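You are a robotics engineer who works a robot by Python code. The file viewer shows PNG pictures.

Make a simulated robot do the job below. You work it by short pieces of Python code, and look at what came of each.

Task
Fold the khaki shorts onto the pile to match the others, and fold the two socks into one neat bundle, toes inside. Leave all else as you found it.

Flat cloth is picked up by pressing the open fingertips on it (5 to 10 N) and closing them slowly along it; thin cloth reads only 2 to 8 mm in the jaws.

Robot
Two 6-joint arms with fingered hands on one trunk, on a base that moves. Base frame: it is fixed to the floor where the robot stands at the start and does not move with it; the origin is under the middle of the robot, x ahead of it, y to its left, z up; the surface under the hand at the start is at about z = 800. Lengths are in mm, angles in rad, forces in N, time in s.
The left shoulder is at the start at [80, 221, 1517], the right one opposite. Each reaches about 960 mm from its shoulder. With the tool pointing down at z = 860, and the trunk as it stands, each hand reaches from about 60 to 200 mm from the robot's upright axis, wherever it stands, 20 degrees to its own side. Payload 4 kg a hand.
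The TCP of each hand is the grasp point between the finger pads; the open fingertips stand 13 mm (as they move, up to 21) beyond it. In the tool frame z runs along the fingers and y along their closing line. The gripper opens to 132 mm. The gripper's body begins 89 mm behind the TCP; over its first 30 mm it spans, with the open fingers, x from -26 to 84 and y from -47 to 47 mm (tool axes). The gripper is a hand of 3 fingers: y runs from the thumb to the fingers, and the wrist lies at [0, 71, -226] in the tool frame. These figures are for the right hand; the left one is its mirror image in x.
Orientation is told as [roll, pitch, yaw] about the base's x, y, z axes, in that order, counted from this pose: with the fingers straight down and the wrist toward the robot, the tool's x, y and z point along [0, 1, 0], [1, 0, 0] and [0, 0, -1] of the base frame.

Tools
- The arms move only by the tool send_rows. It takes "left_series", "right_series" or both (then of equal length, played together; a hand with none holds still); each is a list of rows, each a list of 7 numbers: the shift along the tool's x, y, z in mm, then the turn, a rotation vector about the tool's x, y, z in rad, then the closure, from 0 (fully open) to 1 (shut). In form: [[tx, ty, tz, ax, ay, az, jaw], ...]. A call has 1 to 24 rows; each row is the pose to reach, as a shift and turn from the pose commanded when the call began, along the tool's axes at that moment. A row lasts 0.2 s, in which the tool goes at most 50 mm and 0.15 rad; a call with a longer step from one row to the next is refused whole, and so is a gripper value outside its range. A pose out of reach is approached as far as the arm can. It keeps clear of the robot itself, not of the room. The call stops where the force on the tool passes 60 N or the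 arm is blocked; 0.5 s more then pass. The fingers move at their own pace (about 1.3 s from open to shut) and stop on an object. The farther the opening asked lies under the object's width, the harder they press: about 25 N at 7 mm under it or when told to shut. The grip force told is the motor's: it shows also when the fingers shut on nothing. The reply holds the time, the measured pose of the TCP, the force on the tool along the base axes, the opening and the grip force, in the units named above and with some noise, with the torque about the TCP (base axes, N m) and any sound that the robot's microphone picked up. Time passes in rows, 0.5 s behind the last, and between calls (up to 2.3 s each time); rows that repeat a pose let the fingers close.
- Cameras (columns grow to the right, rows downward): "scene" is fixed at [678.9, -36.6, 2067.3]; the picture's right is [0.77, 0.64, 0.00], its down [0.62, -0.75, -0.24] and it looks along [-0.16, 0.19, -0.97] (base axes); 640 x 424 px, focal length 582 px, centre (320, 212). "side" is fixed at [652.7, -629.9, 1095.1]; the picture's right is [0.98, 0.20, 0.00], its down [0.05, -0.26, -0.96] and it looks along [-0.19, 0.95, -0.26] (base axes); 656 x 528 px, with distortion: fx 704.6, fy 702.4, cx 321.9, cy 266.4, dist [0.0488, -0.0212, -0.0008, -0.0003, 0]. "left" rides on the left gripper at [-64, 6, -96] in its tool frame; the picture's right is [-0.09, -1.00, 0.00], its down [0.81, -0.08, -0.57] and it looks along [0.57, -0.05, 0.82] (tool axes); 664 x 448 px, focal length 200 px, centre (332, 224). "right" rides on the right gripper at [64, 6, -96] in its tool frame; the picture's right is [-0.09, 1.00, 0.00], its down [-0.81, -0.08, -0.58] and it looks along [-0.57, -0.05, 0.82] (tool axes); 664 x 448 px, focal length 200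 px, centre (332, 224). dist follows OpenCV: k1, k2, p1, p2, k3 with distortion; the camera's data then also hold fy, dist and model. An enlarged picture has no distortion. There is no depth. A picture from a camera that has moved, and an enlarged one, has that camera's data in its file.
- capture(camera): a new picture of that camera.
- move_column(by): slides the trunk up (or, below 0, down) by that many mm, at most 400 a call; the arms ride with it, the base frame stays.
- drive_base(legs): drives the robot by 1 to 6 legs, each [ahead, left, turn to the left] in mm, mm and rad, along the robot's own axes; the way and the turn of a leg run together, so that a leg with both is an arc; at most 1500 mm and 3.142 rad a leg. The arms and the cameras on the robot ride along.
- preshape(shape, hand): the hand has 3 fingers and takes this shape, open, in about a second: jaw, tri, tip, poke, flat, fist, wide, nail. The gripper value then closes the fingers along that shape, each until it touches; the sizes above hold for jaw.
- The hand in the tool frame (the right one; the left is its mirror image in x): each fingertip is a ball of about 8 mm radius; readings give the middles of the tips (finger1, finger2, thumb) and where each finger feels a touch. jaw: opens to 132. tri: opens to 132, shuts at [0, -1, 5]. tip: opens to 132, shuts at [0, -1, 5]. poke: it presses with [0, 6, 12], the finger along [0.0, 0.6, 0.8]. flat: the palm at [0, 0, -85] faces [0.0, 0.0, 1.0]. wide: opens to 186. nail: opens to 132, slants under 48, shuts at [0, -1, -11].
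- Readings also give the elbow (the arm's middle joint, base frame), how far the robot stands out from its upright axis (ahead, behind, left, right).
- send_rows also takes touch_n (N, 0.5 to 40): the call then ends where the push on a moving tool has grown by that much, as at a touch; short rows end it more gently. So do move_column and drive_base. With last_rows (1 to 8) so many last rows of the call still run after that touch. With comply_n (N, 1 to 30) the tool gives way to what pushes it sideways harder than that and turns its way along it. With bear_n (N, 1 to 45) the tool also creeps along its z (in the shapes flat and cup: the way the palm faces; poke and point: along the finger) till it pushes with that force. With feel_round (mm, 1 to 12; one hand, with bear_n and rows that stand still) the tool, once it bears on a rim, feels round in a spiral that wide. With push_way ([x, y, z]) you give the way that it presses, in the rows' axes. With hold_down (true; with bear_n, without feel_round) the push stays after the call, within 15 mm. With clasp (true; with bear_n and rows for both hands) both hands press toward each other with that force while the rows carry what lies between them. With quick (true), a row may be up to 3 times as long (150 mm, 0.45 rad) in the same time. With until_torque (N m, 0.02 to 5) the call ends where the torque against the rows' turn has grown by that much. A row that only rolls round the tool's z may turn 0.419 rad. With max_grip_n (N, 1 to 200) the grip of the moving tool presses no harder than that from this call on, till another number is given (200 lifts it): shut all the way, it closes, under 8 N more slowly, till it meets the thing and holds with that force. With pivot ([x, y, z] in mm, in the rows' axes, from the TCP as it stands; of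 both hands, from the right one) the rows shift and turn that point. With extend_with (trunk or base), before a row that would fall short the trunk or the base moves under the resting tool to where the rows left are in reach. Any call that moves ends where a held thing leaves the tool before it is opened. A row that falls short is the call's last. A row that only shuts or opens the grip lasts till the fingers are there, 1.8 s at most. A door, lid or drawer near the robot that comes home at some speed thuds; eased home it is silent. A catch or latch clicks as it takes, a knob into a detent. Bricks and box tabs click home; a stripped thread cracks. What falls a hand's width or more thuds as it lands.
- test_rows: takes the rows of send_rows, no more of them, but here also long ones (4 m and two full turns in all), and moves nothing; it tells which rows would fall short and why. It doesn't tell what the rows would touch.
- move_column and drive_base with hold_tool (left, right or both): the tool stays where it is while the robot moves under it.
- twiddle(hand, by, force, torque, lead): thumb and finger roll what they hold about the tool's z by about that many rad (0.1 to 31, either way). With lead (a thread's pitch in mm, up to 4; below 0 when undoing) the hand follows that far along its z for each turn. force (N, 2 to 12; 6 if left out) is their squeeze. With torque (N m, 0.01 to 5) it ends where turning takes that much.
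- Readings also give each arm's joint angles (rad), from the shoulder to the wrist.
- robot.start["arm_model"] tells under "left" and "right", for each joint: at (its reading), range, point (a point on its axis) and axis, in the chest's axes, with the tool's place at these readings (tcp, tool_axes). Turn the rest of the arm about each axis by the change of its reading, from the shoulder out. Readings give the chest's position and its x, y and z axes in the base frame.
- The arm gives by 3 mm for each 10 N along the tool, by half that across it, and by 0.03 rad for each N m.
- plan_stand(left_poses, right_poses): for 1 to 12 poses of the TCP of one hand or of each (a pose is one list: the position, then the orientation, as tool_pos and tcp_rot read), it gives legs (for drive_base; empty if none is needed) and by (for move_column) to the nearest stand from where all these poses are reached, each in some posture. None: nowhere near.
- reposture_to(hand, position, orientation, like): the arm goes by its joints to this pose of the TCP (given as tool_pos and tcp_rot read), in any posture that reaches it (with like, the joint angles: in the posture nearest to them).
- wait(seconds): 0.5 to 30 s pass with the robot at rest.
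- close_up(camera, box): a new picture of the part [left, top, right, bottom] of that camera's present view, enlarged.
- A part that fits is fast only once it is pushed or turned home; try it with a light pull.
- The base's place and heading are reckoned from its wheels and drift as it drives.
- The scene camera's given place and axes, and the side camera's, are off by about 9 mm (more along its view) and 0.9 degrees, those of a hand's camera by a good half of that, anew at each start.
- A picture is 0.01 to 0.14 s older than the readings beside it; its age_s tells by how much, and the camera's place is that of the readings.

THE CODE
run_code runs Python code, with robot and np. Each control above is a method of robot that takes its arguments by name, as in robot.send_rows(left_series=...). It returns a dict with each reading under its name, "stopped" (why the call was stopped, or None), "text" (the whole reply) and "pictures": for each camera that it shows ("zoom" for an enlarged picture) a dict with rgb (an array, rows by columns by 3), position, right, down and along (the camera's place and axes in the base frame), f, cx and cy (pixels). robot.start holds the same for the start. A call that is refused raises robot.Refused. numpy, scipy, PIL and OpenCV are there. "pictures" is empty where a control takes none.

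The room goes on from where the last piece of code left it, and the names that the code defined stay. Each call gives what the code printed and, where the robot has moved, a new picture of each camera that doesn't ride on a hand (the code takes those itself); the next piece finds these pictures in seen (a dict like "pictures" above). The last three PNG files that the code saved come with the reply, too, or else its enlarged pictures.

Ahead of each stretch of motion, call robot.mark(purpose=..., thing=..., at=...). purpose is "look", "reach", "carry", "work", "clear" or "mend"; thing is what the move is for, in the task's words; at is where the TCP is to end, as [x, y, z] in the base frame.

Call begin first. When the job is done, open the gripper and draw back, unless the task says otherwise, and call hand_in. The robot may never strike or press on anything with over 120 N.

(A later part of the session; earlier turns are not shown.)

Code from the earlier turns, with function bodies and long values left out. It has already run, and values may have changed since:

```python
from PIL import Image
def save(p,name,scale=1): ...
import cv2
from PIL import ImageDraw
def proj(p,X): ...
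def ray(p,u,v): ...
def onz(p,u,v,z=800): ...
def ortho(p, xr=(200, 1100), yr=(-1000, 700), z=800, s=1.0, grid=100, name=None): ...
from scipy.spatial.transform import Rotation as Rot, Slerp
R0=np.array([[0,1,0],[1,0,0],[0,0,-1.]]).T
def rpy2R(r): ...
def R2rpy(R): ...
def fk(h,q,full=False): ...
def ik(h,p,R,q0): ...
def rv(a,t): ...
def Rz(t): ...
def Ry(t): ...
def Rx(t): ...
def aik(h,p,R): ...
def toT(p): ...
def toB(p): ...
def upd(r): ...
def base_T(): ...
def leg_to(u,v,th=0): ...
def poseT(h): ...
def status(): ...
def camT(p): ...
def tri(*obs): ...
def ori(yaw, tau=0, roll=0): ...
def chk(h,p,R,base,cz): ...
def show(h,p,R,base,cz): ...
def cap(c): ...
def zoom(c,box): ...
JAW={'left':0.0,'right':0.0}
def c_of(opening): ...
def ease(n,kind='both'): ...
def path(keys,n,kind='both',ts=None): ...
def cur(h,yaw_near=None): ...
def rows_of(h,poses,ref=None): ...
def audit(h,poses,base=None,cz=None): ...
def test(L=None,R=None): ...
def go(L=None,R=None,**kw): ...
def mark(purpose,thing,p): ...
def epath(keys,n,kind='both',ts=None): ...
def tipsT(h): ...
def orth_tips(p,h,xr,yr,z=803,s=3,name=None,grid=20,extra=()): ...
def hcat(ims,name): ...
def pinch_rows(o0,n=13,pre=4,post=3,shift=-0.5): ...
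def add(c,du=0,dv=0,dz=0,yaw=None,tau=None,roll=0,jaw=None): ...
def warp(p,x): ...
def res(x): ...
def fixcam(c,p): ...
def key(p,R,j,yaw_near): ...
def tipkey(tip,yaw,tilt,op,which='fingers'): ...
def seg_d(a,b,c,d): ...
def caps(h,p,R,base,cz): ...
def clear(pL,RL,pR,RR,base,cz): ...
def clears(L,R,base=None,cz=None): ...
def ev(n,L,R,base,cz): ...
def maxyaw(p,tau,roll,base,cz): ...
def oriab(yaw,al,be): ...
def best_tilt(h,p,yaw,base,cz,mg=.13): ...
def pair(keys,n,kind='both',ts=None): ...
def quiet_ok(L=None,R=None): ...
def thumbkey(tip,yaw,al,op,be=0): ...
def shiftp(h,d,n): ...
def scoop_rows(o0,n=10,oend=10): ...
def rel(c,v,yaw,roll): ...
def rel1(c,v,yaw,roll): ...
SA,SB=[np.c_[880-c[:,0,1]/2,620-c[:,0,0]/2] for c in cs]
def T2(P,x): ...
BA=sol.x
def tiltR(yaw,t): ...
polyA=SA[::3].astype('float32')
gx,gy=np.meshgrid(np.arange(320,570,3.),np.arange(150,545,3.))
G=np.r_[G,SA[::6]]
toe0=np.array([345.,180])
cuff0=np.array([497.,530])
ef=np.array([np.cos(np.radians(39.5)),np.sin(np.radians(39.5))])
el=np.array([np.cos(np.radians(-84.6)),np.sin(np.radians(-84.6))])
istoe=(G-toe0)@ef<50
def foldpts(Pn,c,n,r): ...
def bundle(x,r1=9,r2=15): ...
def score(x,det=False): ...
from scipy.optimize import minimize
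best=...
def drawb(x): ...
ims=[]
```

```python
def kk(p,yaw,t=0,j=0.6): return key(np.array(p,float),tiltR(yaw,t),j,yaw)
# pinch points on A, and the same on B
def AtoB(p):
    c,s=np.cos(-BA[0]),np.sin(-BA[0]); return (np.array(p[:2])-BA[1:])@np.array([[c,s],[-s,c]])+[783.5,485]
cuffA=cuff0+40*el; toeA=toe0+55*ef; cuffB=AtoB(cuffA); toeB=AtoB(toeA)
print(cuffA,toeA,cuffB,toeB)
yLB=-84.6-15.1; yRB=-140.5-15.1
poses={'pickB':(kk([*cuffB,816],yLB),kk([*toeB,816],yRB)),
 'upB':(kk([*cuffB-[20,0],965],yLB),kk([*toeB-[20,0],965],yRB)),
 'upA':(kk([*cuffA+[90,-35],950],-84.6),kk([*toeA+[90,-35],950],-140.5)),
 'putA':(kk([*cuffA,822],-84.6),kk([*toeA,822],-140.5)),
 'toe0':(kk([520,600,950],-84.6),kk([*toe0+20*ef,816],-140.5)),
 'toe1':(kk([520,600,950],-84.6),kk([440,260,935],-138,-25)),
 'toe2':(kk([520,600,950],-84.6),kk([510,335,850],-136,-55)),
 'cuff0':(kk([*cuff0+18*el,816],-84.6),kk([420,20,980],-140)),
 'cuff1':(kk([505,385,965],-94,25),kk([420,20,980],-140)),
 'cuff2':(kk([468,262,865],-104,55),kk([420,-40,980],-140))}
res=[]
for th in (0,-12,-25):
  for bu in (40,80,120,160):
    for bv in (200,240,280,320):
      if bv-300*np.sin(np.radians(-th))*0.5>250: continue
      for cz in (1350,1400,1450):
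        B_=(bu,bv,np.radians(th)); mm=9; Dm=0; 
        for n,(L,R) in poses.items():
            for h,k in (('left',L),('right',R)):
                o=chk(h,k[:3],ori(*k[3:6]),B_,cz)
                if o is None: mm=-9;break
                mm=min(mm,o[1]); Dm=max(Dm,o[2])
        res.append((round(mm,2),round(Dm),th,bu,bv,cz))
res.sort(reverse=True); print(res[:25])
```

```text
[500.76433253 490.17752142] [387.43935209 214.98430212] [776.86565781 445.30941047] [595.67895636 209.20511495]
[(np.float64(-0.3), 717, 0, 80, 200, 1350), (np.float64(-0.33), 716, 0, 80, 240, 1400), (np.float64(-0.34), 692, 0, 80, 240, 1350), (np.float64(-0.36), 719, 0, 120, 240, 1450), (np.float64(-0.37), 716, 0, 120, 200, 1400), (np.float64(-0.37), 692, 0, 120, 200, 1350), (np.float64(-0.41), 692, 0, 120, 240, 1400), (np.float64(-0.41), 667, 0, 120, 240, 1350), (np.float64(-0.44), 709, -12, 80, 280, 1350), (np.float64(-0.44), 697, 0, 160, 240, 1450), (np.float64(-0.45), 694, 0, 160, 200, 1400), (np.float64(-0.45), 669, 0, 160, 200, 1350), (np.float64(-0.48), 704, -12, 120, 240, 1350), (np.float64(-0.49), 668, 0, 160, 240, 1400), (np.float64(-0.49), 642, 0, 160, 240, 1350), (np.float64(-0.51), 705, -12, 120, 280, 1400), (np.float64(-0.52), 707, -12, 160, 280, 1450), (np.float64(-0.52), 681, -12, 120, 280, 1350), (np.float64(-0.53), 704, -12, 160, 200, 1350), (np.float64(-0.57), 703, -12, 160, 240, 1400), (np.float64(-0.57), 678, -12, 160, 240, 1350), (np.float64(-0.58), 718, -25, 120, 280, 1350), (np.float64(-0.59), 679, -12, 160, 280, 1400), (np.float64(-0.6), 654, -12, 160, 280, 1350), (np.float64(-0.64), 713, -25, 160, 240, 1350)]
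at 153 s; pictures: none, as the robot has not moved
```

```python
for B_,cz in (((130,240,0),1420),((130,240,0),1480)):
    print(B_,cz)
    for n,(L,R) in poses.items(): ev(n,L,R,B_,cz)
```

```text
(130, 240, 0) 1420
pickB | L m0.54 D679 q[-0.15  0.55  0.9  -0.7  -1.47 -1.51] | R m-0.10 D523 q[-0.46 -0.05  1.73 -0.03 -0.98 -3.1 ] | clr 109
upB | L m0.17 D590 q[-0.16  0.49  1.43 -0.73 -1.83 -1.81] | R m-0.09 D413 q[-0.49 -0.02  2.13 -0.04 -1.42 -3.09] | clr 97
upA | L m-0.10 D466 q[-0.19  0.1   1.95 -0.8  -2.11 -1.69] | R m0.04 D346 q[-0.49 -0.3   2.36  0.13 -1.36  2.96] | clr 129
putA | L m0.20 D480 q[-0.14 -0.21  1.9  -0.7  -1.81 -1.47] | R m0.10 D421 q[-0.88 -0.5   2.11 -0.15 -0.92 -2.91] | clr 134
toe0 | L m0.13 D408 q[ 0.21 -0.08  2.15 -0.73 -1.88 -1.99] | R m0.16 D411 q[-0.92 -0.6   2.14 -0.19 -0.87 -2.84] | clr 203
toe1 | L m0.13 D408 q[ 0.21 -0.08  2.15 -0.73 -1.88 -1.99] | R m-0.08 D443 q[-0.8   0.02  2.03 -0.02 -1.79 -3.08] | clr 109
toe2 | L m0.13 D408 q[ 0.21 -0.08  2.15 -0.73 -1.88 -1.99] | R m-0.11 D696 q[-0.8   0.64  0.74  0.01 -1.64 -3.11] | clr 44
cuff0 | L m0.26 D482 q[-0.06 -0.22  1.89 -0.7  -1.75 -1.51] | R m-0.02 D270 q[ 0.27 -0.52  2.59  0.56 -1.62  2.33] | clr 309
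cuff1 | L m-0.26 D464 q[-0.69  0.    1.95 -1.32 -2.27 -1.72] | R m-0.02 D270 q[ 0.27 -0.52  2.59  0.56 -1.62  2.33] | clr 97
cuff2 | L m-0.41 D671 q[-1.11  0.31  0.96 -1.35 -2.42 -1.21] | R m0.03 D286 q[ 0.58 -0.44  2.54  0.69 -1.8   2.13] | clr -6
(130, 240, 0) 1480
pickB | L m0.44 D714 q[-0.15  0.68  0.48 -0.74 -1.25 -1.31] | R m-0.09 D568 q[-0.46 -0.04  1.54 -0.03 -0.8  -3.09] | clr 125
upB | L m0.30 D616 q[-0.16  0.46  1.3  -0.71 -1.71 -1.71] | R m-0.08 D449 q[-0.49 -0.07  2.01 -0.04 -1.24 -3.08] | clr 105
upA | L m0.02 D500 q[-0.19  0.06  1.82 -0.74 -1.99 -1.56] | R m0.06 D390 q[-0.49 -0.35  2.21  0.14 -1.17  2.94] | clr 134
putA | L m0.33 D528 q[-0.14 -0.2   1.71 -0.68 -1.67 -1.36] | R m0.13 D475 q[-0.88 -0.48  1.92 -0.17 -0.76 -2.87] | clr 134
toe0 | L m0.27 D446 q[ 0.21 -0.13  2.02 -0.7  -1.74 -1.87] | R m0.21 D467 q[-0.92 -0.56  1.94 -0.22 -0.71 -2.79] | clr 210
toe1 | L m0.27 D446 q[ 0.21 -0.13  2.02 -0.7  -1.74 -1.87] | R m-0.08 D480 q[-0.8  -0.03  1.9  -0.02 -1.61 -3.08] | clr 106
toe2 | L m0.27 D446 q[ 0.21 -0.13  2.02 -0.7  -1.74 -1.87] | R far | clr -999
cuff0 | L m0.39 D530 q[-0.06 -0.21  1.7  -0.69 -1.61 -1.4 ] | R m0.13 D320 q[ 0.27 -0.58  2.44  0.57 -1.44  2.21] | clr 309
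cuff1 | L m-0.21 D503 q[-0.69 -0.03  1.81 -1.18 -2.22 -1.51] | R m0.13 D320 q[ 0.27 -0.58  2.44  0.57 -1.44  2.21] | clr 97
cuff2 | L m-0.29 D715 q[-1.11  0.49  0.45 -1.04 -2.3  -0.78] | R m0.17 D334 q[ 0.58 -0.5   2.39  0.67 -1.64  2.  ] | clr -6
at 153 s; pictures: none, as the robot has not moved
```

```python
def foldR(yaw,ndeg,t):
    """hand at yaw, tipped by t deg about the fold line (fold runs toward direction ndeg): wrist goes forward"""
    n=np.radians(ndeg); ax=np.array([-np.sin(n),np.cos(n),0])
    return Rot.from_rotvec(ax*np.radians(t)).as_matrix()@Rz(np.radians(yaw))@R0
def kf(p,yaw,nd,t,j=1): return key(np.array(p,float),foldR(yaw,nd,t),j,yaw)
park_L=kk([520,620,930],105); park_R=kk([450,-20,930],-125)
poses=[('hovB',kk([*cuffB,900],85),kk([*toeB,900],-135),1434),
 ('pickB',kk([*cuffB,816],85),kk([*toeB,816],-135),1374),
 ('upB',kk([*cuffB,956],85),kk([*toeB,956],-135),1514),
 ('upA',kk([*cuffA+[90,-35],945],100),kk([*toeA+[90,-35],945],-120),1514),
 ('putA',kk([*cuffA,822],100),kk([*toeA,822],-120),1514),
 ('toe0',park_L,kk([*toe0+20*ef,816],-125),1440),
 ('toe1',park_L,kf([440,260,935],-125,42,25),1440),
 ('toe2',park_L,kf([505,330,850],-125,42,55),1440),
 ('cuff0',kk([*cuff0+18*el,816],95),park_R,1440),
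 ('cuff1',kf([505,385,965],95,-95,25),park_R,1440),
 ('cuff2',kf([468,262,865],95,-95,55),park_R,1440)]
for B_ in ((115,240,0),):
    for n,L,R,cz in poses: ev(n,L,R,B_,cz)
```

```text
hovB | L m0.30 D668 q[ 0.09  0.62  0.98  0.69 -1.71  1.45] | R m0.27 D489 q[-0.38  0.01  1.86  0.27 -1.23  2.73] | clr 187
pickB | L m0.36 D680 q[ 0.09  0.64  0.89  0.69 -1.65  1.4 ] | R m0.29 D505 q[-0.38  0.    1.8   0.28 -1.16  2.71] | clr 187
upB | L m0.36 D680 q[ 0.09  0.64  0.89  0.69 -1.65  1.4 ] | R m0.29 D505 q[-0.38  0.    1.8   0.28 -1.16  2.71] | clr 187
upA | L m0.29 D520 q[ 0.16  0.03  1.74  0.71 -1.72  1.71] | R m0.51 D436 q[-0.38 -0.3   2.06  0.44 -1.21  2.43] | clr 187
putA | L m0.46 D561 q[ 0.32 -0.15  1.57  0.69 -1.55  1.36] | R m0.39 D511 q[-0.7  -0.42  1.78  0.34 -0.72  2.61] | clr 187
toe0 | L m-0.08 D478 q[ 0.63  0.04  1.91  0.76 -2.09  1.54] | R m0.17 D434 q[-0.74 -0.56  2.06  0.19 -0.83  2.84] | clr 242
toe1 | L m-0.08 D478 q[ 0.63  0.04  1.91  0.76 -2.09  1.54] | R m0.02 D465 q[-0.73  0.03  1.95  0.15 -1.73  2.98] | clr 200
toe2 | L m-0.08 D478 q[ 0.63  0.04  1.91  0.76 -2.09  1.54] | R m0.03 D711 q[-0.74  0.71  0.53  0.15 -1.52  2.97] | clr 102
cuff0 | L m0.21 D513 q[ 0.39 -0.15  1.77  0.68 -1.8   1.37] | R m0.29 D371 q[ 0.42 -0.36  2.28  0.69 -1.71  1.94] | clr 297
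cuff1 | L m0.11 D397 q[-0.34 -0.1   2.19  0.23 -1.9   2.07] | R m0.29 D371 q[ 0.42 -0.36  2.28  0.69 -1.71  1.94] | clr 252
cuff2 | L m0.26 D575 q[-0.94  0.11  1.51 -0.27 -1.74  2.51] | R m0.29 D371 q[ 0.42 -0.36  2.28  0.69 -1.71  1.94] | clr 14
at 153 s; pictures: none, as the robot has not moved
```

```python
leg=leg_to(115,235); print(leg)
mark('reach','socks',[429,240,935])
r=upd(robot.drive_base(legs=[leg])); status(); print(r['text'][:400])
pl=cap('left');pr=cap('right'); ps=cap('scene')
I=ortho(pl,xr=(280,880),yr=(80,620),z=804,s=1.4,grid=50); J=ortho(pr,xr=(280,880),yr=(80,620),z=804,s=1.4,grid=50)
for K in (I,J):
    D=ImageDraw.Draw(K)
    for S_ in (SA,SB): D.line([((620-p[1])*1.4,(880-p[0])*1.4) for p in S_],fill=(0,255,0))
hcat([I,J],'o.png')
```

```text
[-39.26615568232403, 862.4743649067096, -0.003964624444867559]
t 157.5 stopped None base [ 1.21892e+02  1.99611e+02 -1.70000e-02] chest z 1433.5
left [435.  203.5 935.3] rpy [   2.3    4.1 -150.3] F [-0.3, 0.4, 0.8] open 75.0 grip 0.1 q [-1.021, -0.204, 0.0, 2.171, -0.798, -1.808, -1.836]
right [521.  -73.6 973.9] rpy [  -4.3   -8.7 -155.3] F [0.3, -0.2, -0.9] open 74.9 grip 0.0 q [0.258, -0.11, 0.0, 2.248, 0.393, -1.724, 2.615]
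time_s: 157.5
left_tool_pos: [365.9, 311.1, 935.3]
left_tcp_rot: [0.041, 0.072, -2.357]
left_force: [-0.3, 0.4, 0.8]
left_ft_torque: [-0.01, -0.03, 0.04]
left_opening: 75.0
left_finger_force: 0.1
left_shape: jaw
left_fingertips: [[-11.6, 45.2, 5.3], [12.3, 45.6, 6.2], [0.5, -46.2, 4.1]]
left_joint angles: [-1.021, -0.204, 0.0, 2.171, -0.798, -1.808, -1.836]
left_elbow: [58.6, 488.3, 1057.4]
right_
at 157 s; pictures: scene, side, o.png
```

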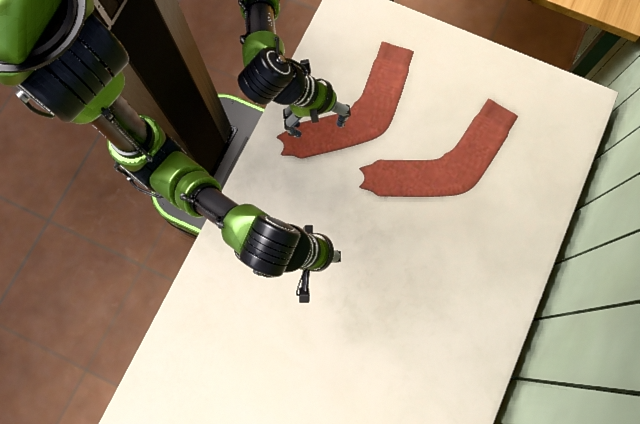

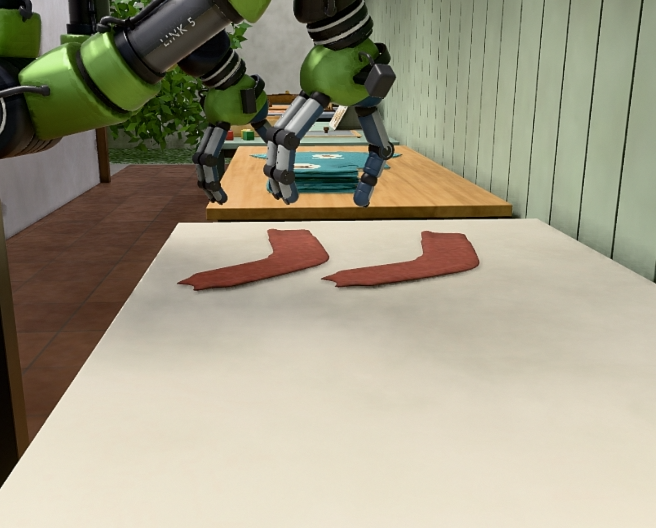

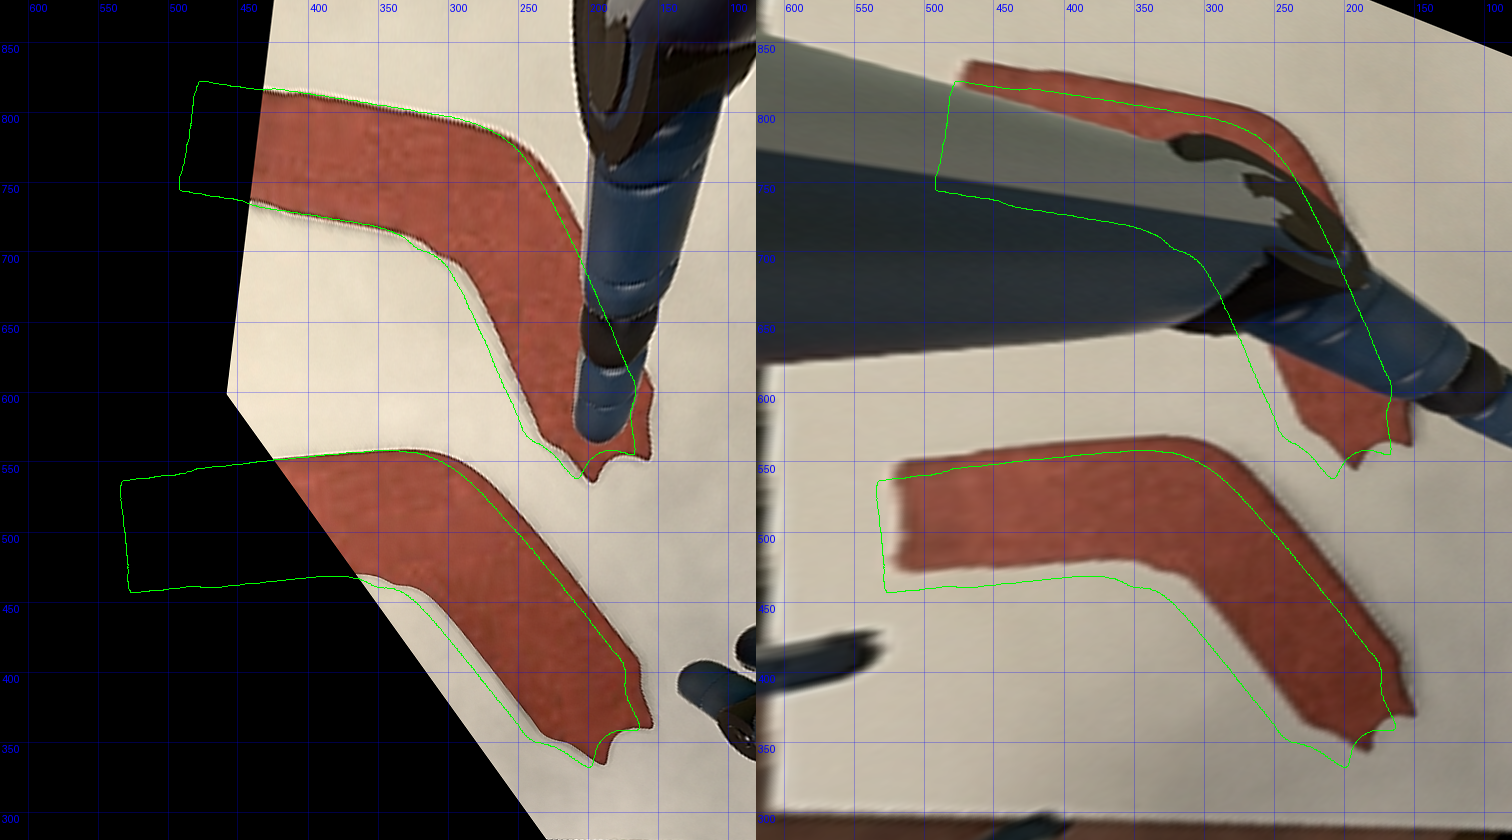

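```python
OFF=np.array([4.,-12,0])
def fz(c,box=None):
    p=dict(zoom(c,box) if box else cap(c)); p['position']=p['position']+OFF; return p
def marktips(p,name,sc=1.5,hs=('left','right'),extra=()):
    I=Image.fromarray(np.asarray(p['rgb']).astype('uint8')); I=I.resize((int(I.width*sc),int(I.height*sc)),Image.LANCZOS); D=ImageDraw.Draw(I)
    for t in [t for h in hs for t in tipsT(h)]+list(extra):
        uv,dep=proj(p,np.array(t,float)); r_=8*p['f']/dep*sc; x,y=(uv+0.5)*sc; D.ellipse([x-r_,y-r_,x+r_,y+r_],outline=(255,255,0))
    if name: I.save(name)
    return I
marktips(fz('scene',(260,80,380,160)),'a.png'); marktips(fz('side',(180,130,400,240)),'b.png')
```

```text
at 157 s; pictures: a.png, b.png
```

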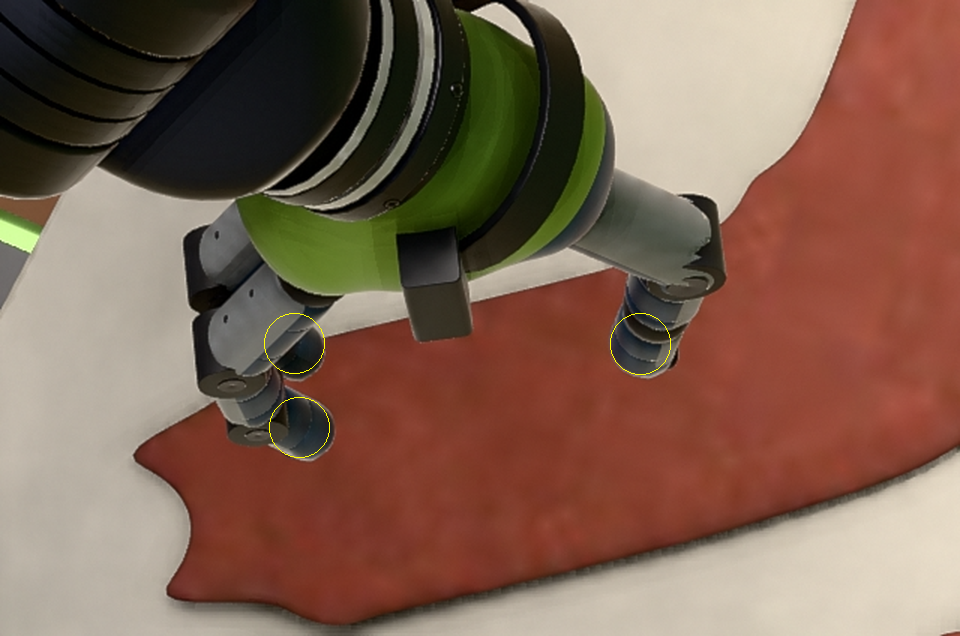

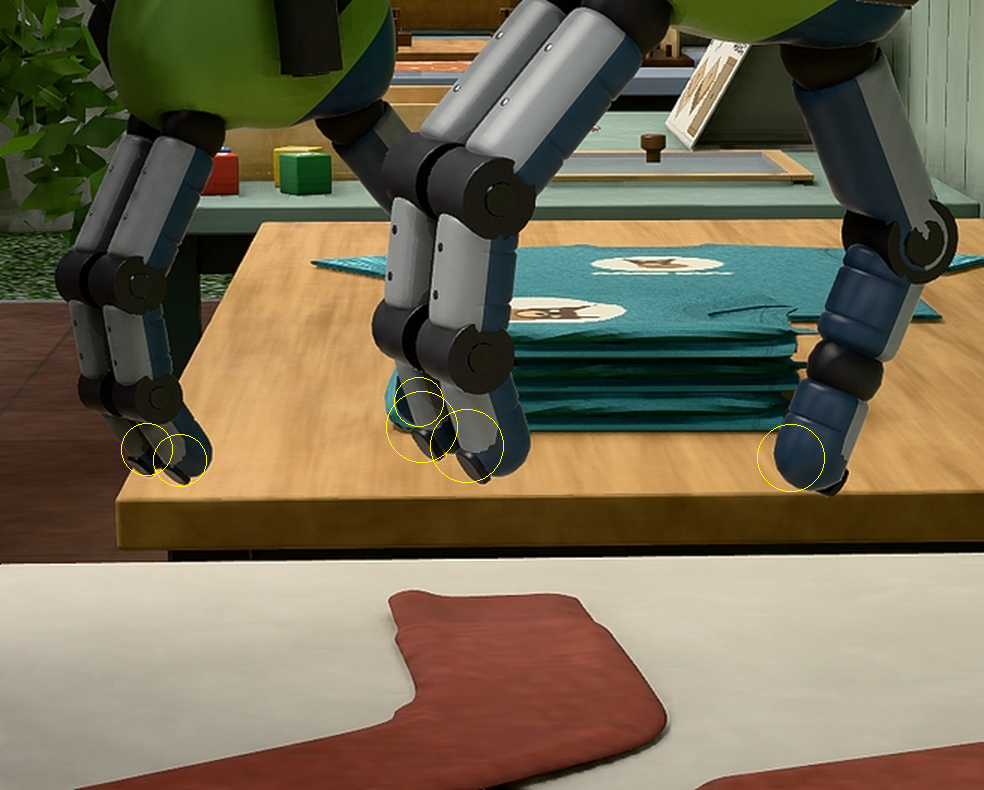

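```python
o2=OFF[:2]
SAo,SBo=SA+o2,SB+o2; cA,tA,cB,tB=cuffA+o2,toeA+o2,cuffB+o2,toeB+o2; toeO,cuffO=toe0+o2,cuff0+o2
b=base_T()
park_L=kk([540,600,920],125); park_R=kk([470,-120,930],-125)
for n,L,R,cz in [('hovB',kk([*cB,900],85),kk([*tB,900],-133),1434),
 ('pickB',kk([*cB,816],85),kk([*tB,816],-133),1374),
 ('upA',kk([*cA+[90,-35],945],100),kk([*tA+[90,-35],945],-118),1514),
 ('putA',kk([*cA,822],100),kk([*tA,822],-118),1514),
 ('toe0',park_L,kk([*toeO+20*ef,816],-120),1420),
 ('toe1',park_L,kf([444,248,935],-118,42,25),1420),
 ('toe2',park_L,kf([509,318,850],-118,42,50),1420),
 ('cuff0',kk([*cuffO+18*el,816],95),park_R,1420),
 ('cuff1',kf([509,373,965],95,-95,25),park_R,1420),
 ('cuff2',kf([472,250,865],95,-95,55),park_R,1420)]: ev(n,L,R,b,cz)
cL=cur('left',-150);cR=cur('right',-155)
j40=c_of(42)
def kt(p,yaw,tau,j): return (p[0],p[1],p[2],yaw,tau,0,j)
Lall=epath([cL,kt((500,280,945),-100,-18,j40),kt((580,345,945),-45,-32,j40),kt((660,390,935),10,-34,j40),kt((735,420,920),55,-18,j40),kt((*cB,900),85,0,j40)],34)
Rall=epath([cR,kt((560,40,950),-147,5,j40),kt((*tB,900),-133,0,j40)],34)
audit('left',Lall); audit('right',Rall); clears(Lall,Rall)
print([round((Rot.from_matrix(a[1]).inv()*Rot.from_matrix(b_[1])).magnitude(),3) for a,b_ in zip(Lall[:-1],Lall[1:])])
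```

```text
hovB | L m0.26 D666 q[ 0.16  0.61  1.    0.69 -1.75  1.42] | R m0.25 D500 q[-0.46  0.05  1.82  0.26 -1.22  2.75] | clr 187
pickB | L m0.32 D677 q[ 0.16  0.62  0.91  0.68 -1.69  1.37] | R m0.27 D515 q[-0.46  0.04  1.76  0.26 -1.15  2.74] | clr 187
upA | L m0.24 D520 q[ 0.26  0.03  1.74  0.71 -1.77  1.65] | R m0.51 D445 q[-0.49 -0.26  2.02  0.41 -1.19  2.49] | clr 187
putA | L m0.40 D564 q[ 0.44 -0.14  1.56  0.67 -1.61  1.28] | R m0.31 D520 q[-0.8  -0.36  1.74  0.29 -0.72  2.69] | clr 187
toe0 | L m0.09 D469 q[ 0.7   0.03  1.94  0.75 -1.92  1.79] | R m0.15 D426 q[-0.83 -0.5   2.09  0.19 -0.91  2.85] | clr 209
toe1 | L m0.09 D469 q[ 0.7   0.03  1.94  0.75 -1.92  1.79] | R m0.06 D473 q[-0.78  0.1   1.92  0.22 -1.78  2.94] | clr 177
toe2 | L m0.09 D469 q[ 0.7   0.03  1.94  0.75 -1.92  1.79] | R m0.10 D699 q[-0.78  0.67  0.7   0.23 -1.57  2.9 ] | clr 105
cuff0 | L m0.11 D502 q[ 0.49 -0.14  1.81  0.68 -1.9   1.33] | R m0.12 D386 q[ 0.57 -0.22  2.23  0.74 -1.88  1.88] | clr 307
cuff1 | L m0.03 D373 q[-0.24 -0.12  2.27  0.25 -1.98  2.01] | R m0.12 D386 q[ 0.57 -0.22  2.23  0.74 -1.88  1.88] | clr 311
cuff2 | L m0.20 D541 q[-0.89  0.04  1.66 -0.27 -1.81  2.46] | R m0.12 D386 q[ 0.57 -0.22  2.23  0.74 -1.88  1.88] | clr 103
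left margins [0.2, 0.18, 0.16, 0.14, 0.11, 0.08, 0.04, 0.01, -0.03, -0.05, -0.07, -0.07, -0.08, -0.08, -0.09, -0.11, -0.12, -0.12, -0.11, -0.1, -0.07, -0.04, -0.03, -0.02, -0.01, 0.01, 0.04, 0.09, 0.13, 0.16, 0.2, 0.22, 0.24, 0.26] maxD 665 step 16.9 0.157
right margins [0.29, 0.3, 0.3, 0.31, 0.33, 0.34, 0.34, 0.33, 0.32, 0.32, 0.31, 0.3, 0.29, 0.28, 0.28, 0.27, 0.26, 0.26, 0.25, 0.25, 0.25, 0.24, 0.24, 0.24, 0.24, 0.24, 0.24, 0.24, 0.24, 0.24, 0.24, 0.25, 0.25, 0.25] maxD 499 step 10.7 0.017
clear [107, 107, 109, 110, 113, 115, 119, 123, 127, 132, 131, 132, 134, 138, 142, 149, 157, 159, 151, 146, 145, 147, 153, 164, 174, 175, 173, 172, 174, 177, 180, 183, 186, 187]
[0.047, 0.065, 0.084, 0.102, 0.121, 0.139, 0.155, 0.157, 0.157, 0.157, 0.157, 0.157, 0.157, 0.157, 0.157, 0.157, 0.157, 0.157, 0.157, 0.157, 0.157, 0.157, 0.157, 0.157, 0.157, 0.155, 0.139, 0.121, 0.102, 0.084, 0.065, 0.047, 0.028]
at 157 s; pictures: none, as the robot has not moved
```

```python
Lall=epath([cL,kt((525,280,920),-102,-28,j40),kt((615,345,910),-45,-43,j40),kt((695,392,908),10,-42,j40),kt((752,420,905),55,-21,j40),kt((*cB,900),85,0,j40)],24)
Rall=epath([cR,kt((560,40,950),-147,5,j40),kt((*tB,900),-133,0,j40)],24)
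audit('left',Lall); audit('right',Rall); clears(Lall,Rall)
print(quiet_ok(Lall,Rall)[1])
```

```text
left margins [0.2, 0.2, 0.2, 0.19, 0.18, 0.17, 0.16, 0.17, 0.19, 0.21, 0.21, 0.19, 0.18, 0.18, 0.19, 0.19, 0.15, 0.12, 0.13, 0.16, 0.19, 0.22, 0.24, 0.26] maxD 665 step 28.0 0.230
right margins [0.29, 0.3, 0.32, 0.34, 0.34, 0.33, 0.32, 0.3, 0.29, 0.28, 0.27, 0.26, 0.26, 0.25, 0.25, 0.24, 0.24, 0.24, 0.24, 0.24, 0.24, 0.24, 0.25, 0.25] maxD 499 step 15.1 0.023
clear [107, 107, 109, 112, 117, 125, 133, 138, 135, 134, 137, 144, 155, 157, 155, 161, 174, 180, 179, 177, 179, 183, 185, 187]
left hand would fall short: row 17, 18, 19, 20, 21, 22, 23, 24 (row 17: joint 6 at its end (1 is at the shoulder); short by 8.0 mm and 2.601 rad; another posture of the arm reaches the last pose; with extend_with the robot looks for a place from which the rows are in reach)
left fingertips at the last pose, as now bent (base frame): [[642.0, 673.0, 895.0], [618.0, 668.0, 894.0], [646.0, 581.0, 896.0]]
right fingertips at the last pose, as now bent (base frame): [[515.0, 304.0, 895.0], [494.0, 315.0, 895.0], [547.0, 390.0, 896.0]]
at 157 s; pictures: scene, side
```

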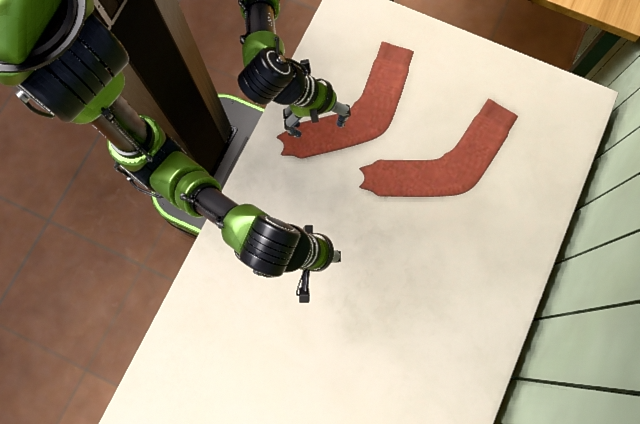

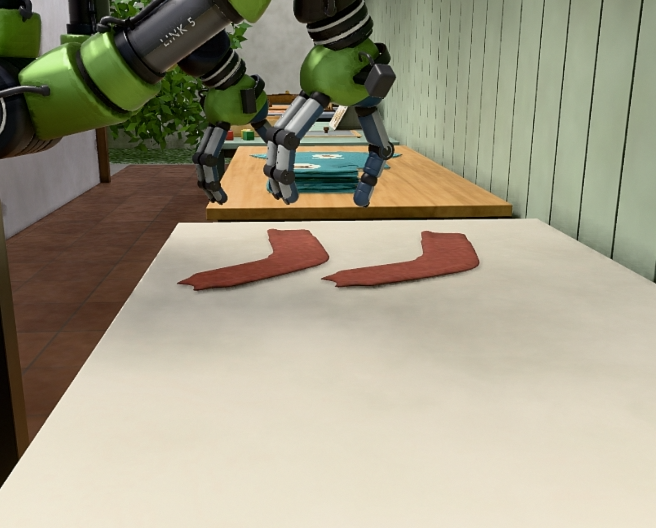

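```python
_rows_of0=rows_of
def rows_of(h,poses):
    rows=[list(r) for r in _rows_of0(h,poses)]; prev=np.zeros(3)
    for r in rows:
        v=np.array(r[3:6]); n=np.linalg.norm(v)
        if n>1e-6:
            w=v*(1-2*np.pi/n)
            if np.linalg.norm(w-prev)<np.linalg.norm(v-prev): v=w
        r[3:6]=[float(x) for x in v]; prev=v
    return rows
print(np.round(np.array(rows_of('left',Lall))[12:,3:6],2))
ok,t=quiet_ok(Lall,Rall); print(t)
```

```text
[[-0.09  0.83 -2.22]
 [-0.19  0.85 -2.43]
 [-0.3   0.86 -2.65]
 [-0.39  0.81 -2.87]
 [-0.43  0.69 -3.11]
 [-0.4   0.53 -3.34]
 [-0.34  0.37 -3.57]
 [-0.24  0.22 -3.76]
 [-0.12  0.1  -3.9 ]
 [ 0.   -0.   -4.01]
 [ 0.1  -0.07 -4.07]
 [ 0.16 -0.1  -4.1 ]]
every row is in reach
left fingertips at the last pose, as now bent (base frame): [[642.0, 673.0, 895.0], [618.0, 668.0, 894.0], [646.0, 581.0, 896.0]]
right fingertips at the last pose, as now bent (base frame): [[515.0, 304.0, 895.0], [494.0, 315.0, 895.0], [547.0, 390.0, 896.0]]
at 157 s; pictures: scene, side
```

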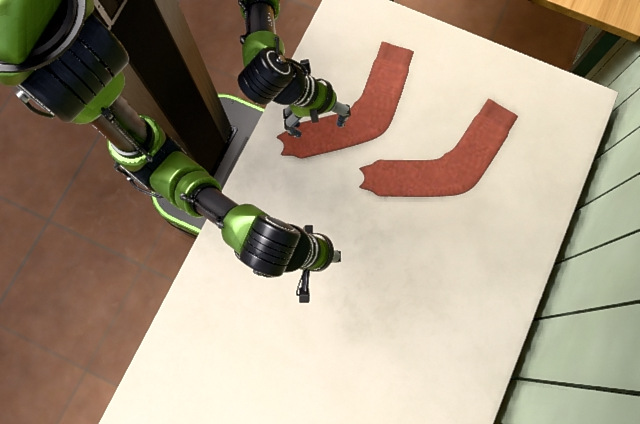

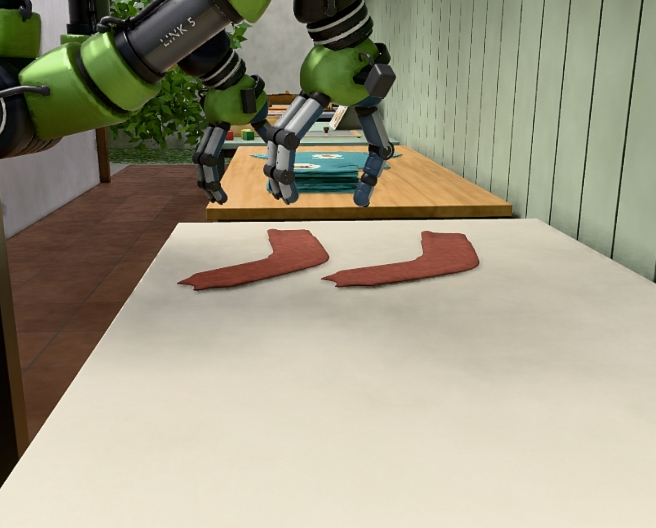

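```python
mark('reach','socks',[*cB,900])
go(Lall,Rall,quick=True)
pl=cap('left');pr=cap('right')
def ov(p,h,xr,yr,z=804,s=3,polys=(),grid=20):
    I=orth_tips(p,h,xr,yr,z=z,s=s,grid=grid); D=ImageDraw.Draw(I)
    for S_ in polys: D.line([((yr[1]-q[1])*s,(xr[1]-q[0])*s) for q in S_],fill=(0,255,0))
    return I
hcat([ov(pl,'left',(680,880),(330,530),polys=[SBo]),ov(pr,'right',(500,700),(110,310),polys=[SBo])],'o.png')
```

```text
t 163.4 stopped None base [ 1.21822e+02  1.99734e+02 -1.70000e-02] chest z 1432.5
left [781.6 435.7 899.8] rpy [-0.2  0.1 84.9] F [-0.8, 0.1, 0.5] open 42.6 grip 0.0 q [0.157, 0.595, 0.0, 1.038, 0.693, -1.765, 1.429]
right [598.4 197.9 901. ] rpy [ 3.000e-01 -1.000e-01 -1.333e+02] F [-0.7, 0.9, 0.1] open 40.7 grip 0.0 q [-0.461, 0.028, 0.0, 1.852, 0.244, -1.222, 2.766]
at 163 s; pictures: scene, side, o.png
```

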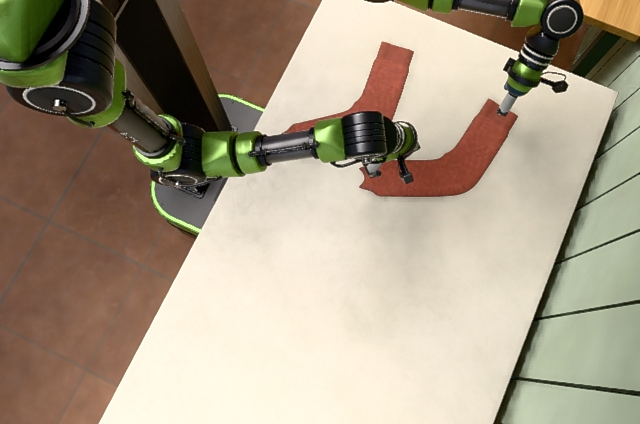

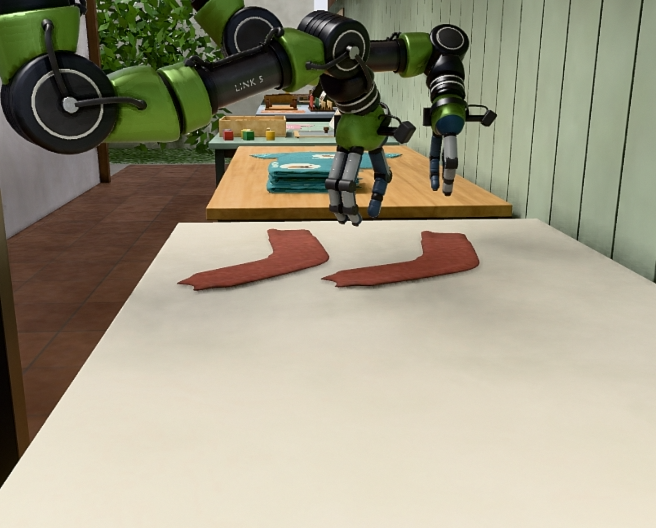

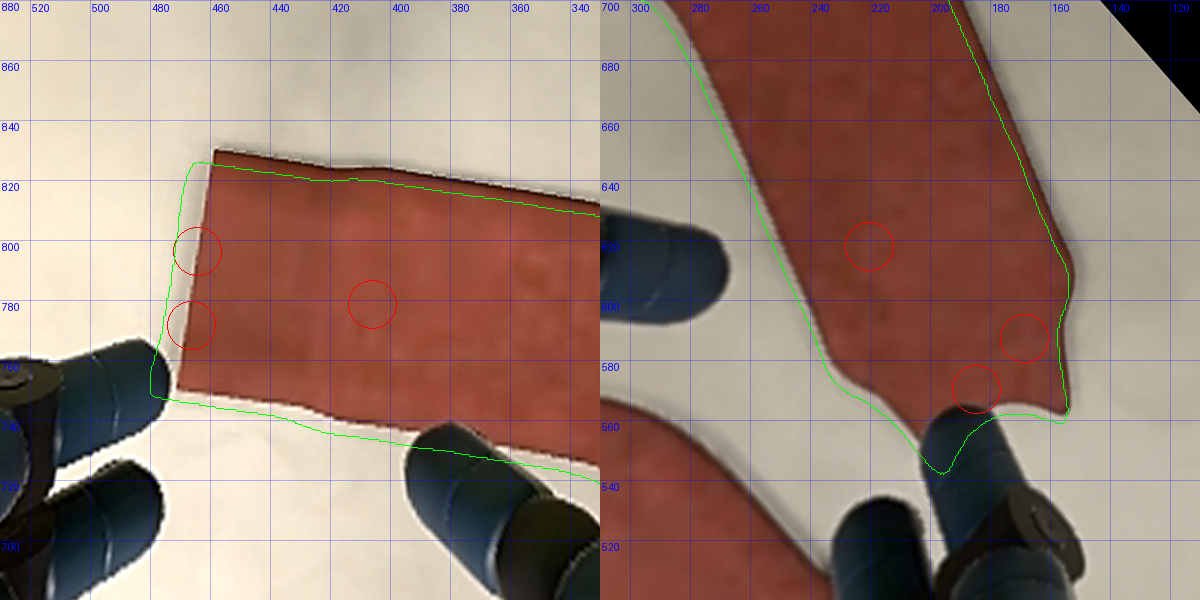

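```python
mark('reach','socks',[782,424,818])
upd(robot.move_column(by=-58))
cL=cur('left',85);cR=cur('right',-133)
Lp=path([cL,(782,425,830,85,0,0,j40),(782,424,812,85,0,0,j40)],7,'lin',ts=[0,3,7])
Rp=path([cR,(603,202,830,-133,0,0,j40),(603,202,812,-133,0,0,j40)],7,'lin',ts=[0,3,7])
go(Lp,Rp,touch_n=3)
pl=cap('left');pr=cap('right')
hcat([ov(pl,'left',(700,860),(350,510),z=806,s=4),ov(pr,'right',(520,680),(120,280),z=806,s=4)],'o.png')
```

```text
t 166.9 stopped stopped in row 7 (right hand): the force on the tool changed by as much as was asked; the commanded pose now lies on the row's line, as far along as the tool got base [ 1.21822e+02  1.99734e+02 -1.70000e-02] chest z 1375.6
left [783.3 425.4 816.5] rpy [-0.2 -0.1 85. ] F [1.0, 0.5, 1.8] open 42.8 grip 0.0 q [0.138, 0.609, 0.0, 0.939, 0.686, -1.686, 1.389]
right [603.7 204.3 816. ] rpy [-2.000e-01 -1.000e-01 -1.329e+02] F [-0.4, -0.4, 1.9] open 41.3 grip 0.1 q [-0.463, 0.038, 0.0, 1.763, 0.262, -1.152, 2.744]
at 167 s; pictures: scene, side, o.png
```

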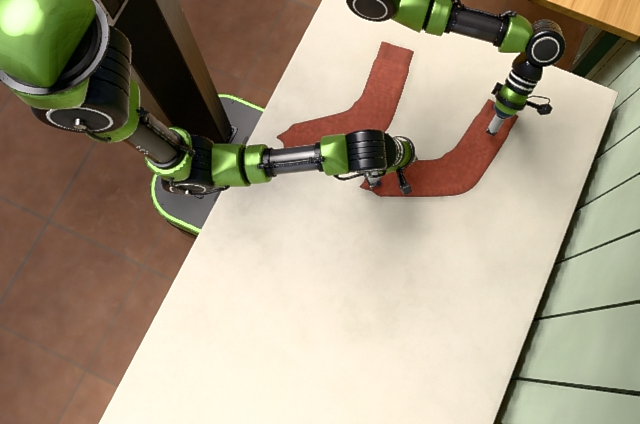

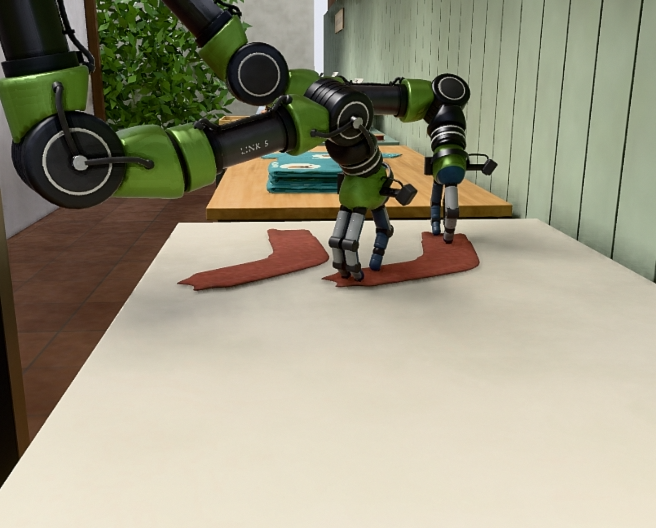

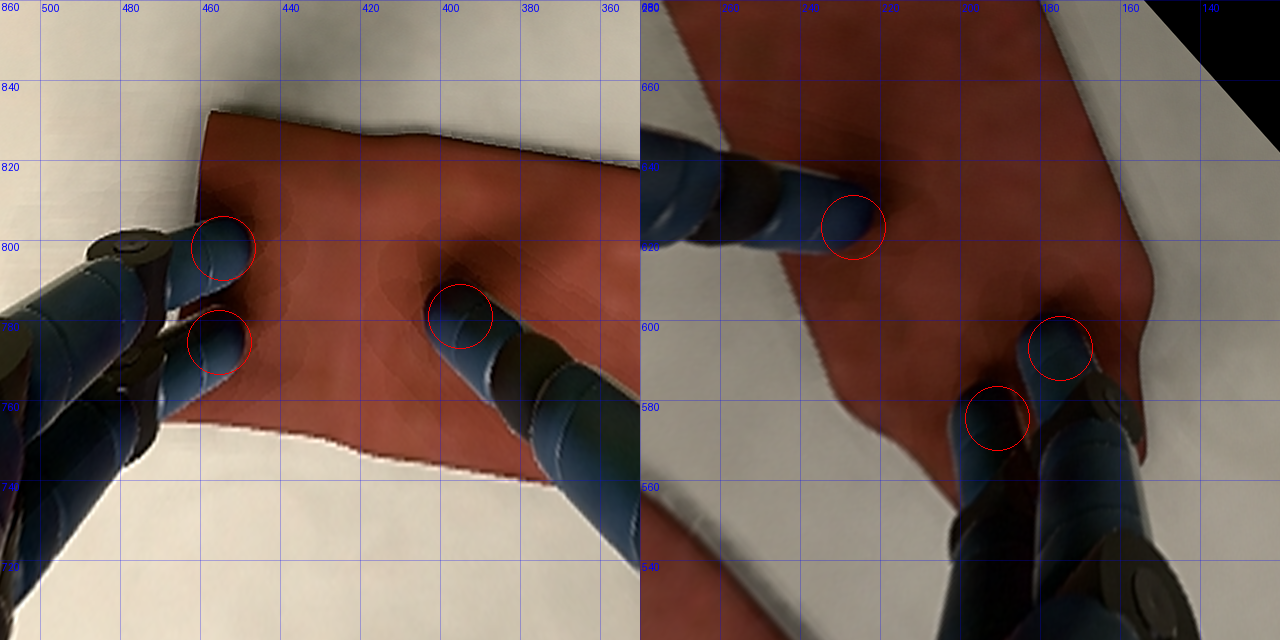

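```python
thL0=tipsT('left')[2].copy(); thR0=tipsT('right')[2].copy(); plS=pl; prS=pr
mark('work','socks',[782,405,815])
r=upd(robot.send_rows(left_series=pinch_rows(42,n=10,pre=3,post=3),right_series=pinch_rows(42,n=10,pre=3,post=3),bear_n=7))
JAW['left']=JAW['right']=1; status()
pl=cap('left');pr=cap('right')
save(zoom('left',(200,100,460,300)),'l.png'); save(zoom('right',(200,100,460,300)),'r.png'); save(fz('side',(160,160,520,320)),'s.png',1.5)
print(thL0,thR0,tipsT('left')[2],tipsT('right')[2])
```

```text
t 170.3 stopped None base [ 1.21822e+02  1.99734e+02 -1.70000e-02] chest z 1376.7
left [782.7 405.3 812.9] rpy [-0.1  0.1 84.9] F [0.6, 2.4, 7.2] open 10.1 grip 25.1 q [0.106, 0.607, 0.0, 0.929, 0.689, -1.658, 1.407]
right [616.3 217.7 813.3] rpy [-2.000e-01  1.000e-01 -1.328e+02] F [-0.8, -2.2, 7.7] open 11.7 grip 24.5 q [-0.478, 0.084, 0.0, 1.695, 0.255, -1.124, 2.751]
[780.86729522 394.88329421 812.47002   ] [623.04070693 226.64037815 812.24402408] [782.42599605 400.03671353 813.1056995 ] [620.89611579 222.96682566 812.707603  ]
at 170 s; pictures: scene, side, l.png, r.png, s.png
```

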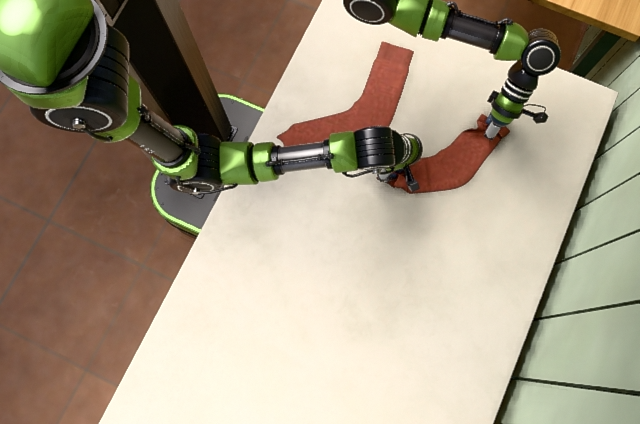

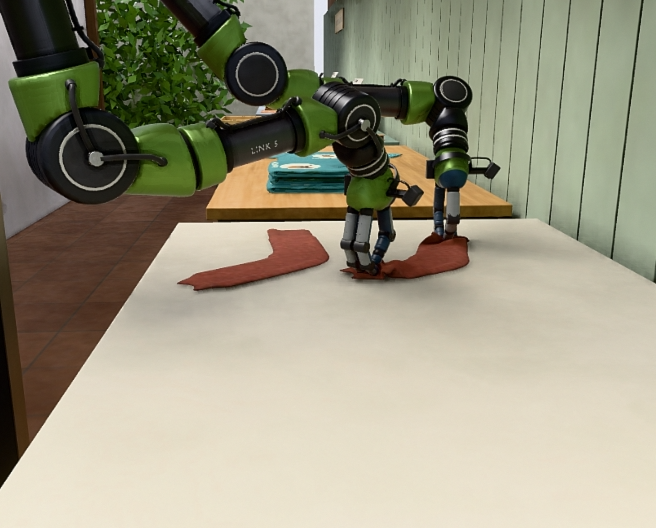

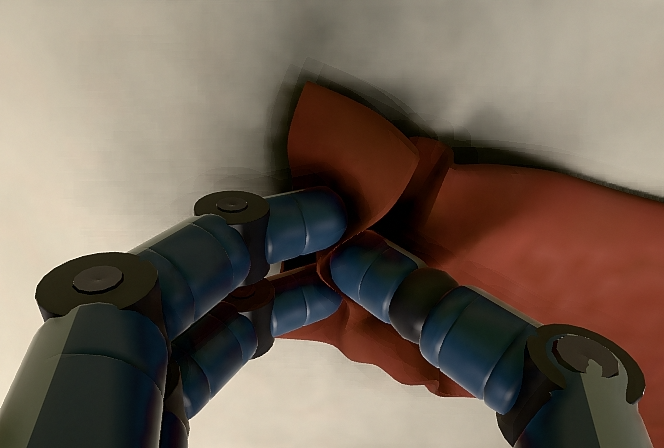

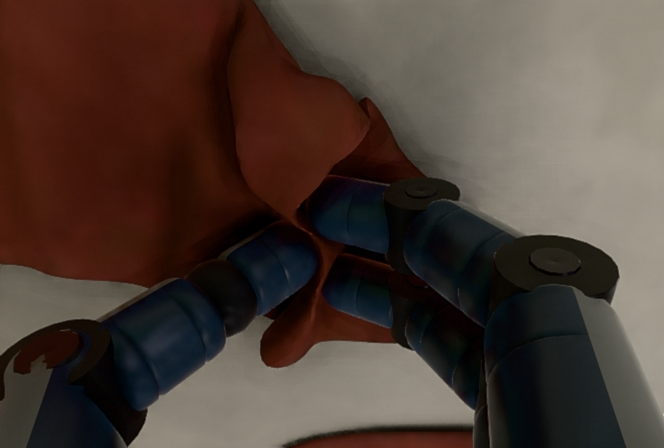

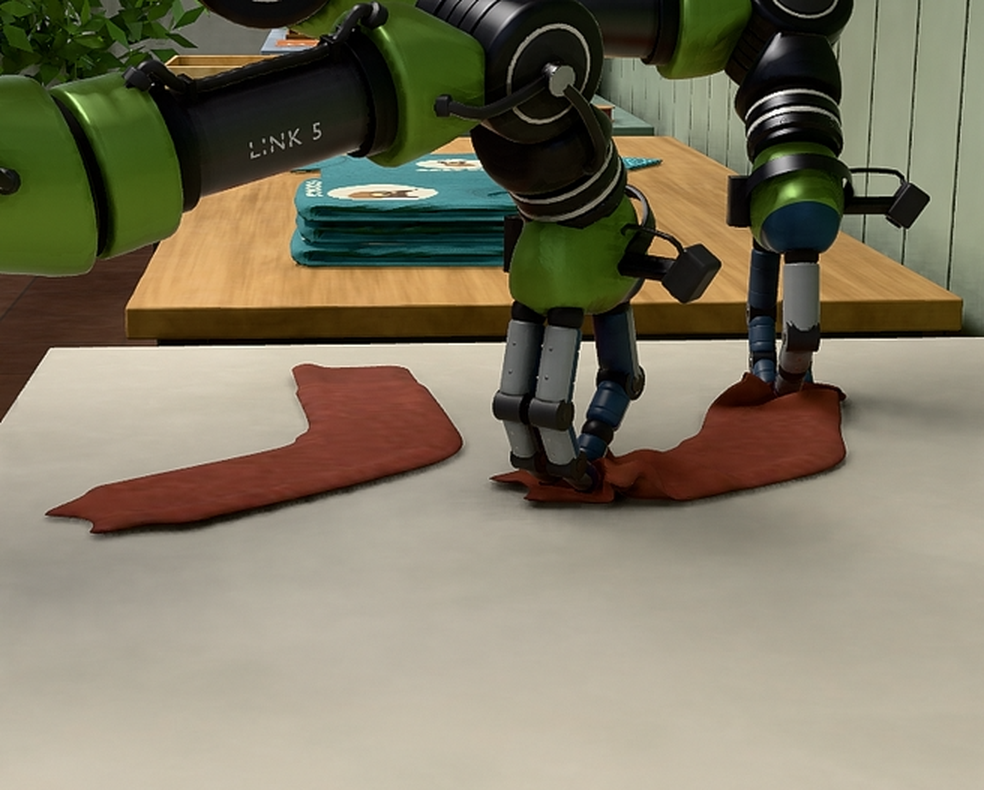

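```python
mark('carry','socks',[782,405,935])
upd(robot.move_column(by=125)); status()
save(fz('scene',(330,20,580,220)),'a.png',1.5); save(fz('side',(250,100,520,300)),'s.png',1.5)
pl=cap('left');pr=cap('right'); hcat([Image.fromarray(pl['rgb']),Image.fromarray(pr['rgb'])],'h.png')
```

```text
t 172.5 stopped None base [ 1.21822e+02  1.99734e+02 -1.70000e-02] chest z 1501.3
left [782.  405.1 933. ] rpy [ 0.1  0.2 85.1] F [0.7, 0.4, -0.1] open 9.1 grip 25.2 q [0.105, 0.604, 0.0, 0.925, 0.691, -1.655, 1.405]
right [616.  215.7 933.4] rpy [  -0.2   -0.  -132.8] F [0.7, 0.1, -0.2] open 7.8 grip 24.6 q [-0.48, 0.08, 0.0, 1.689, 0.255, -1.115, 2.751]
at 173 s; pictures: scene, side, a.png, s.png, h.png
```

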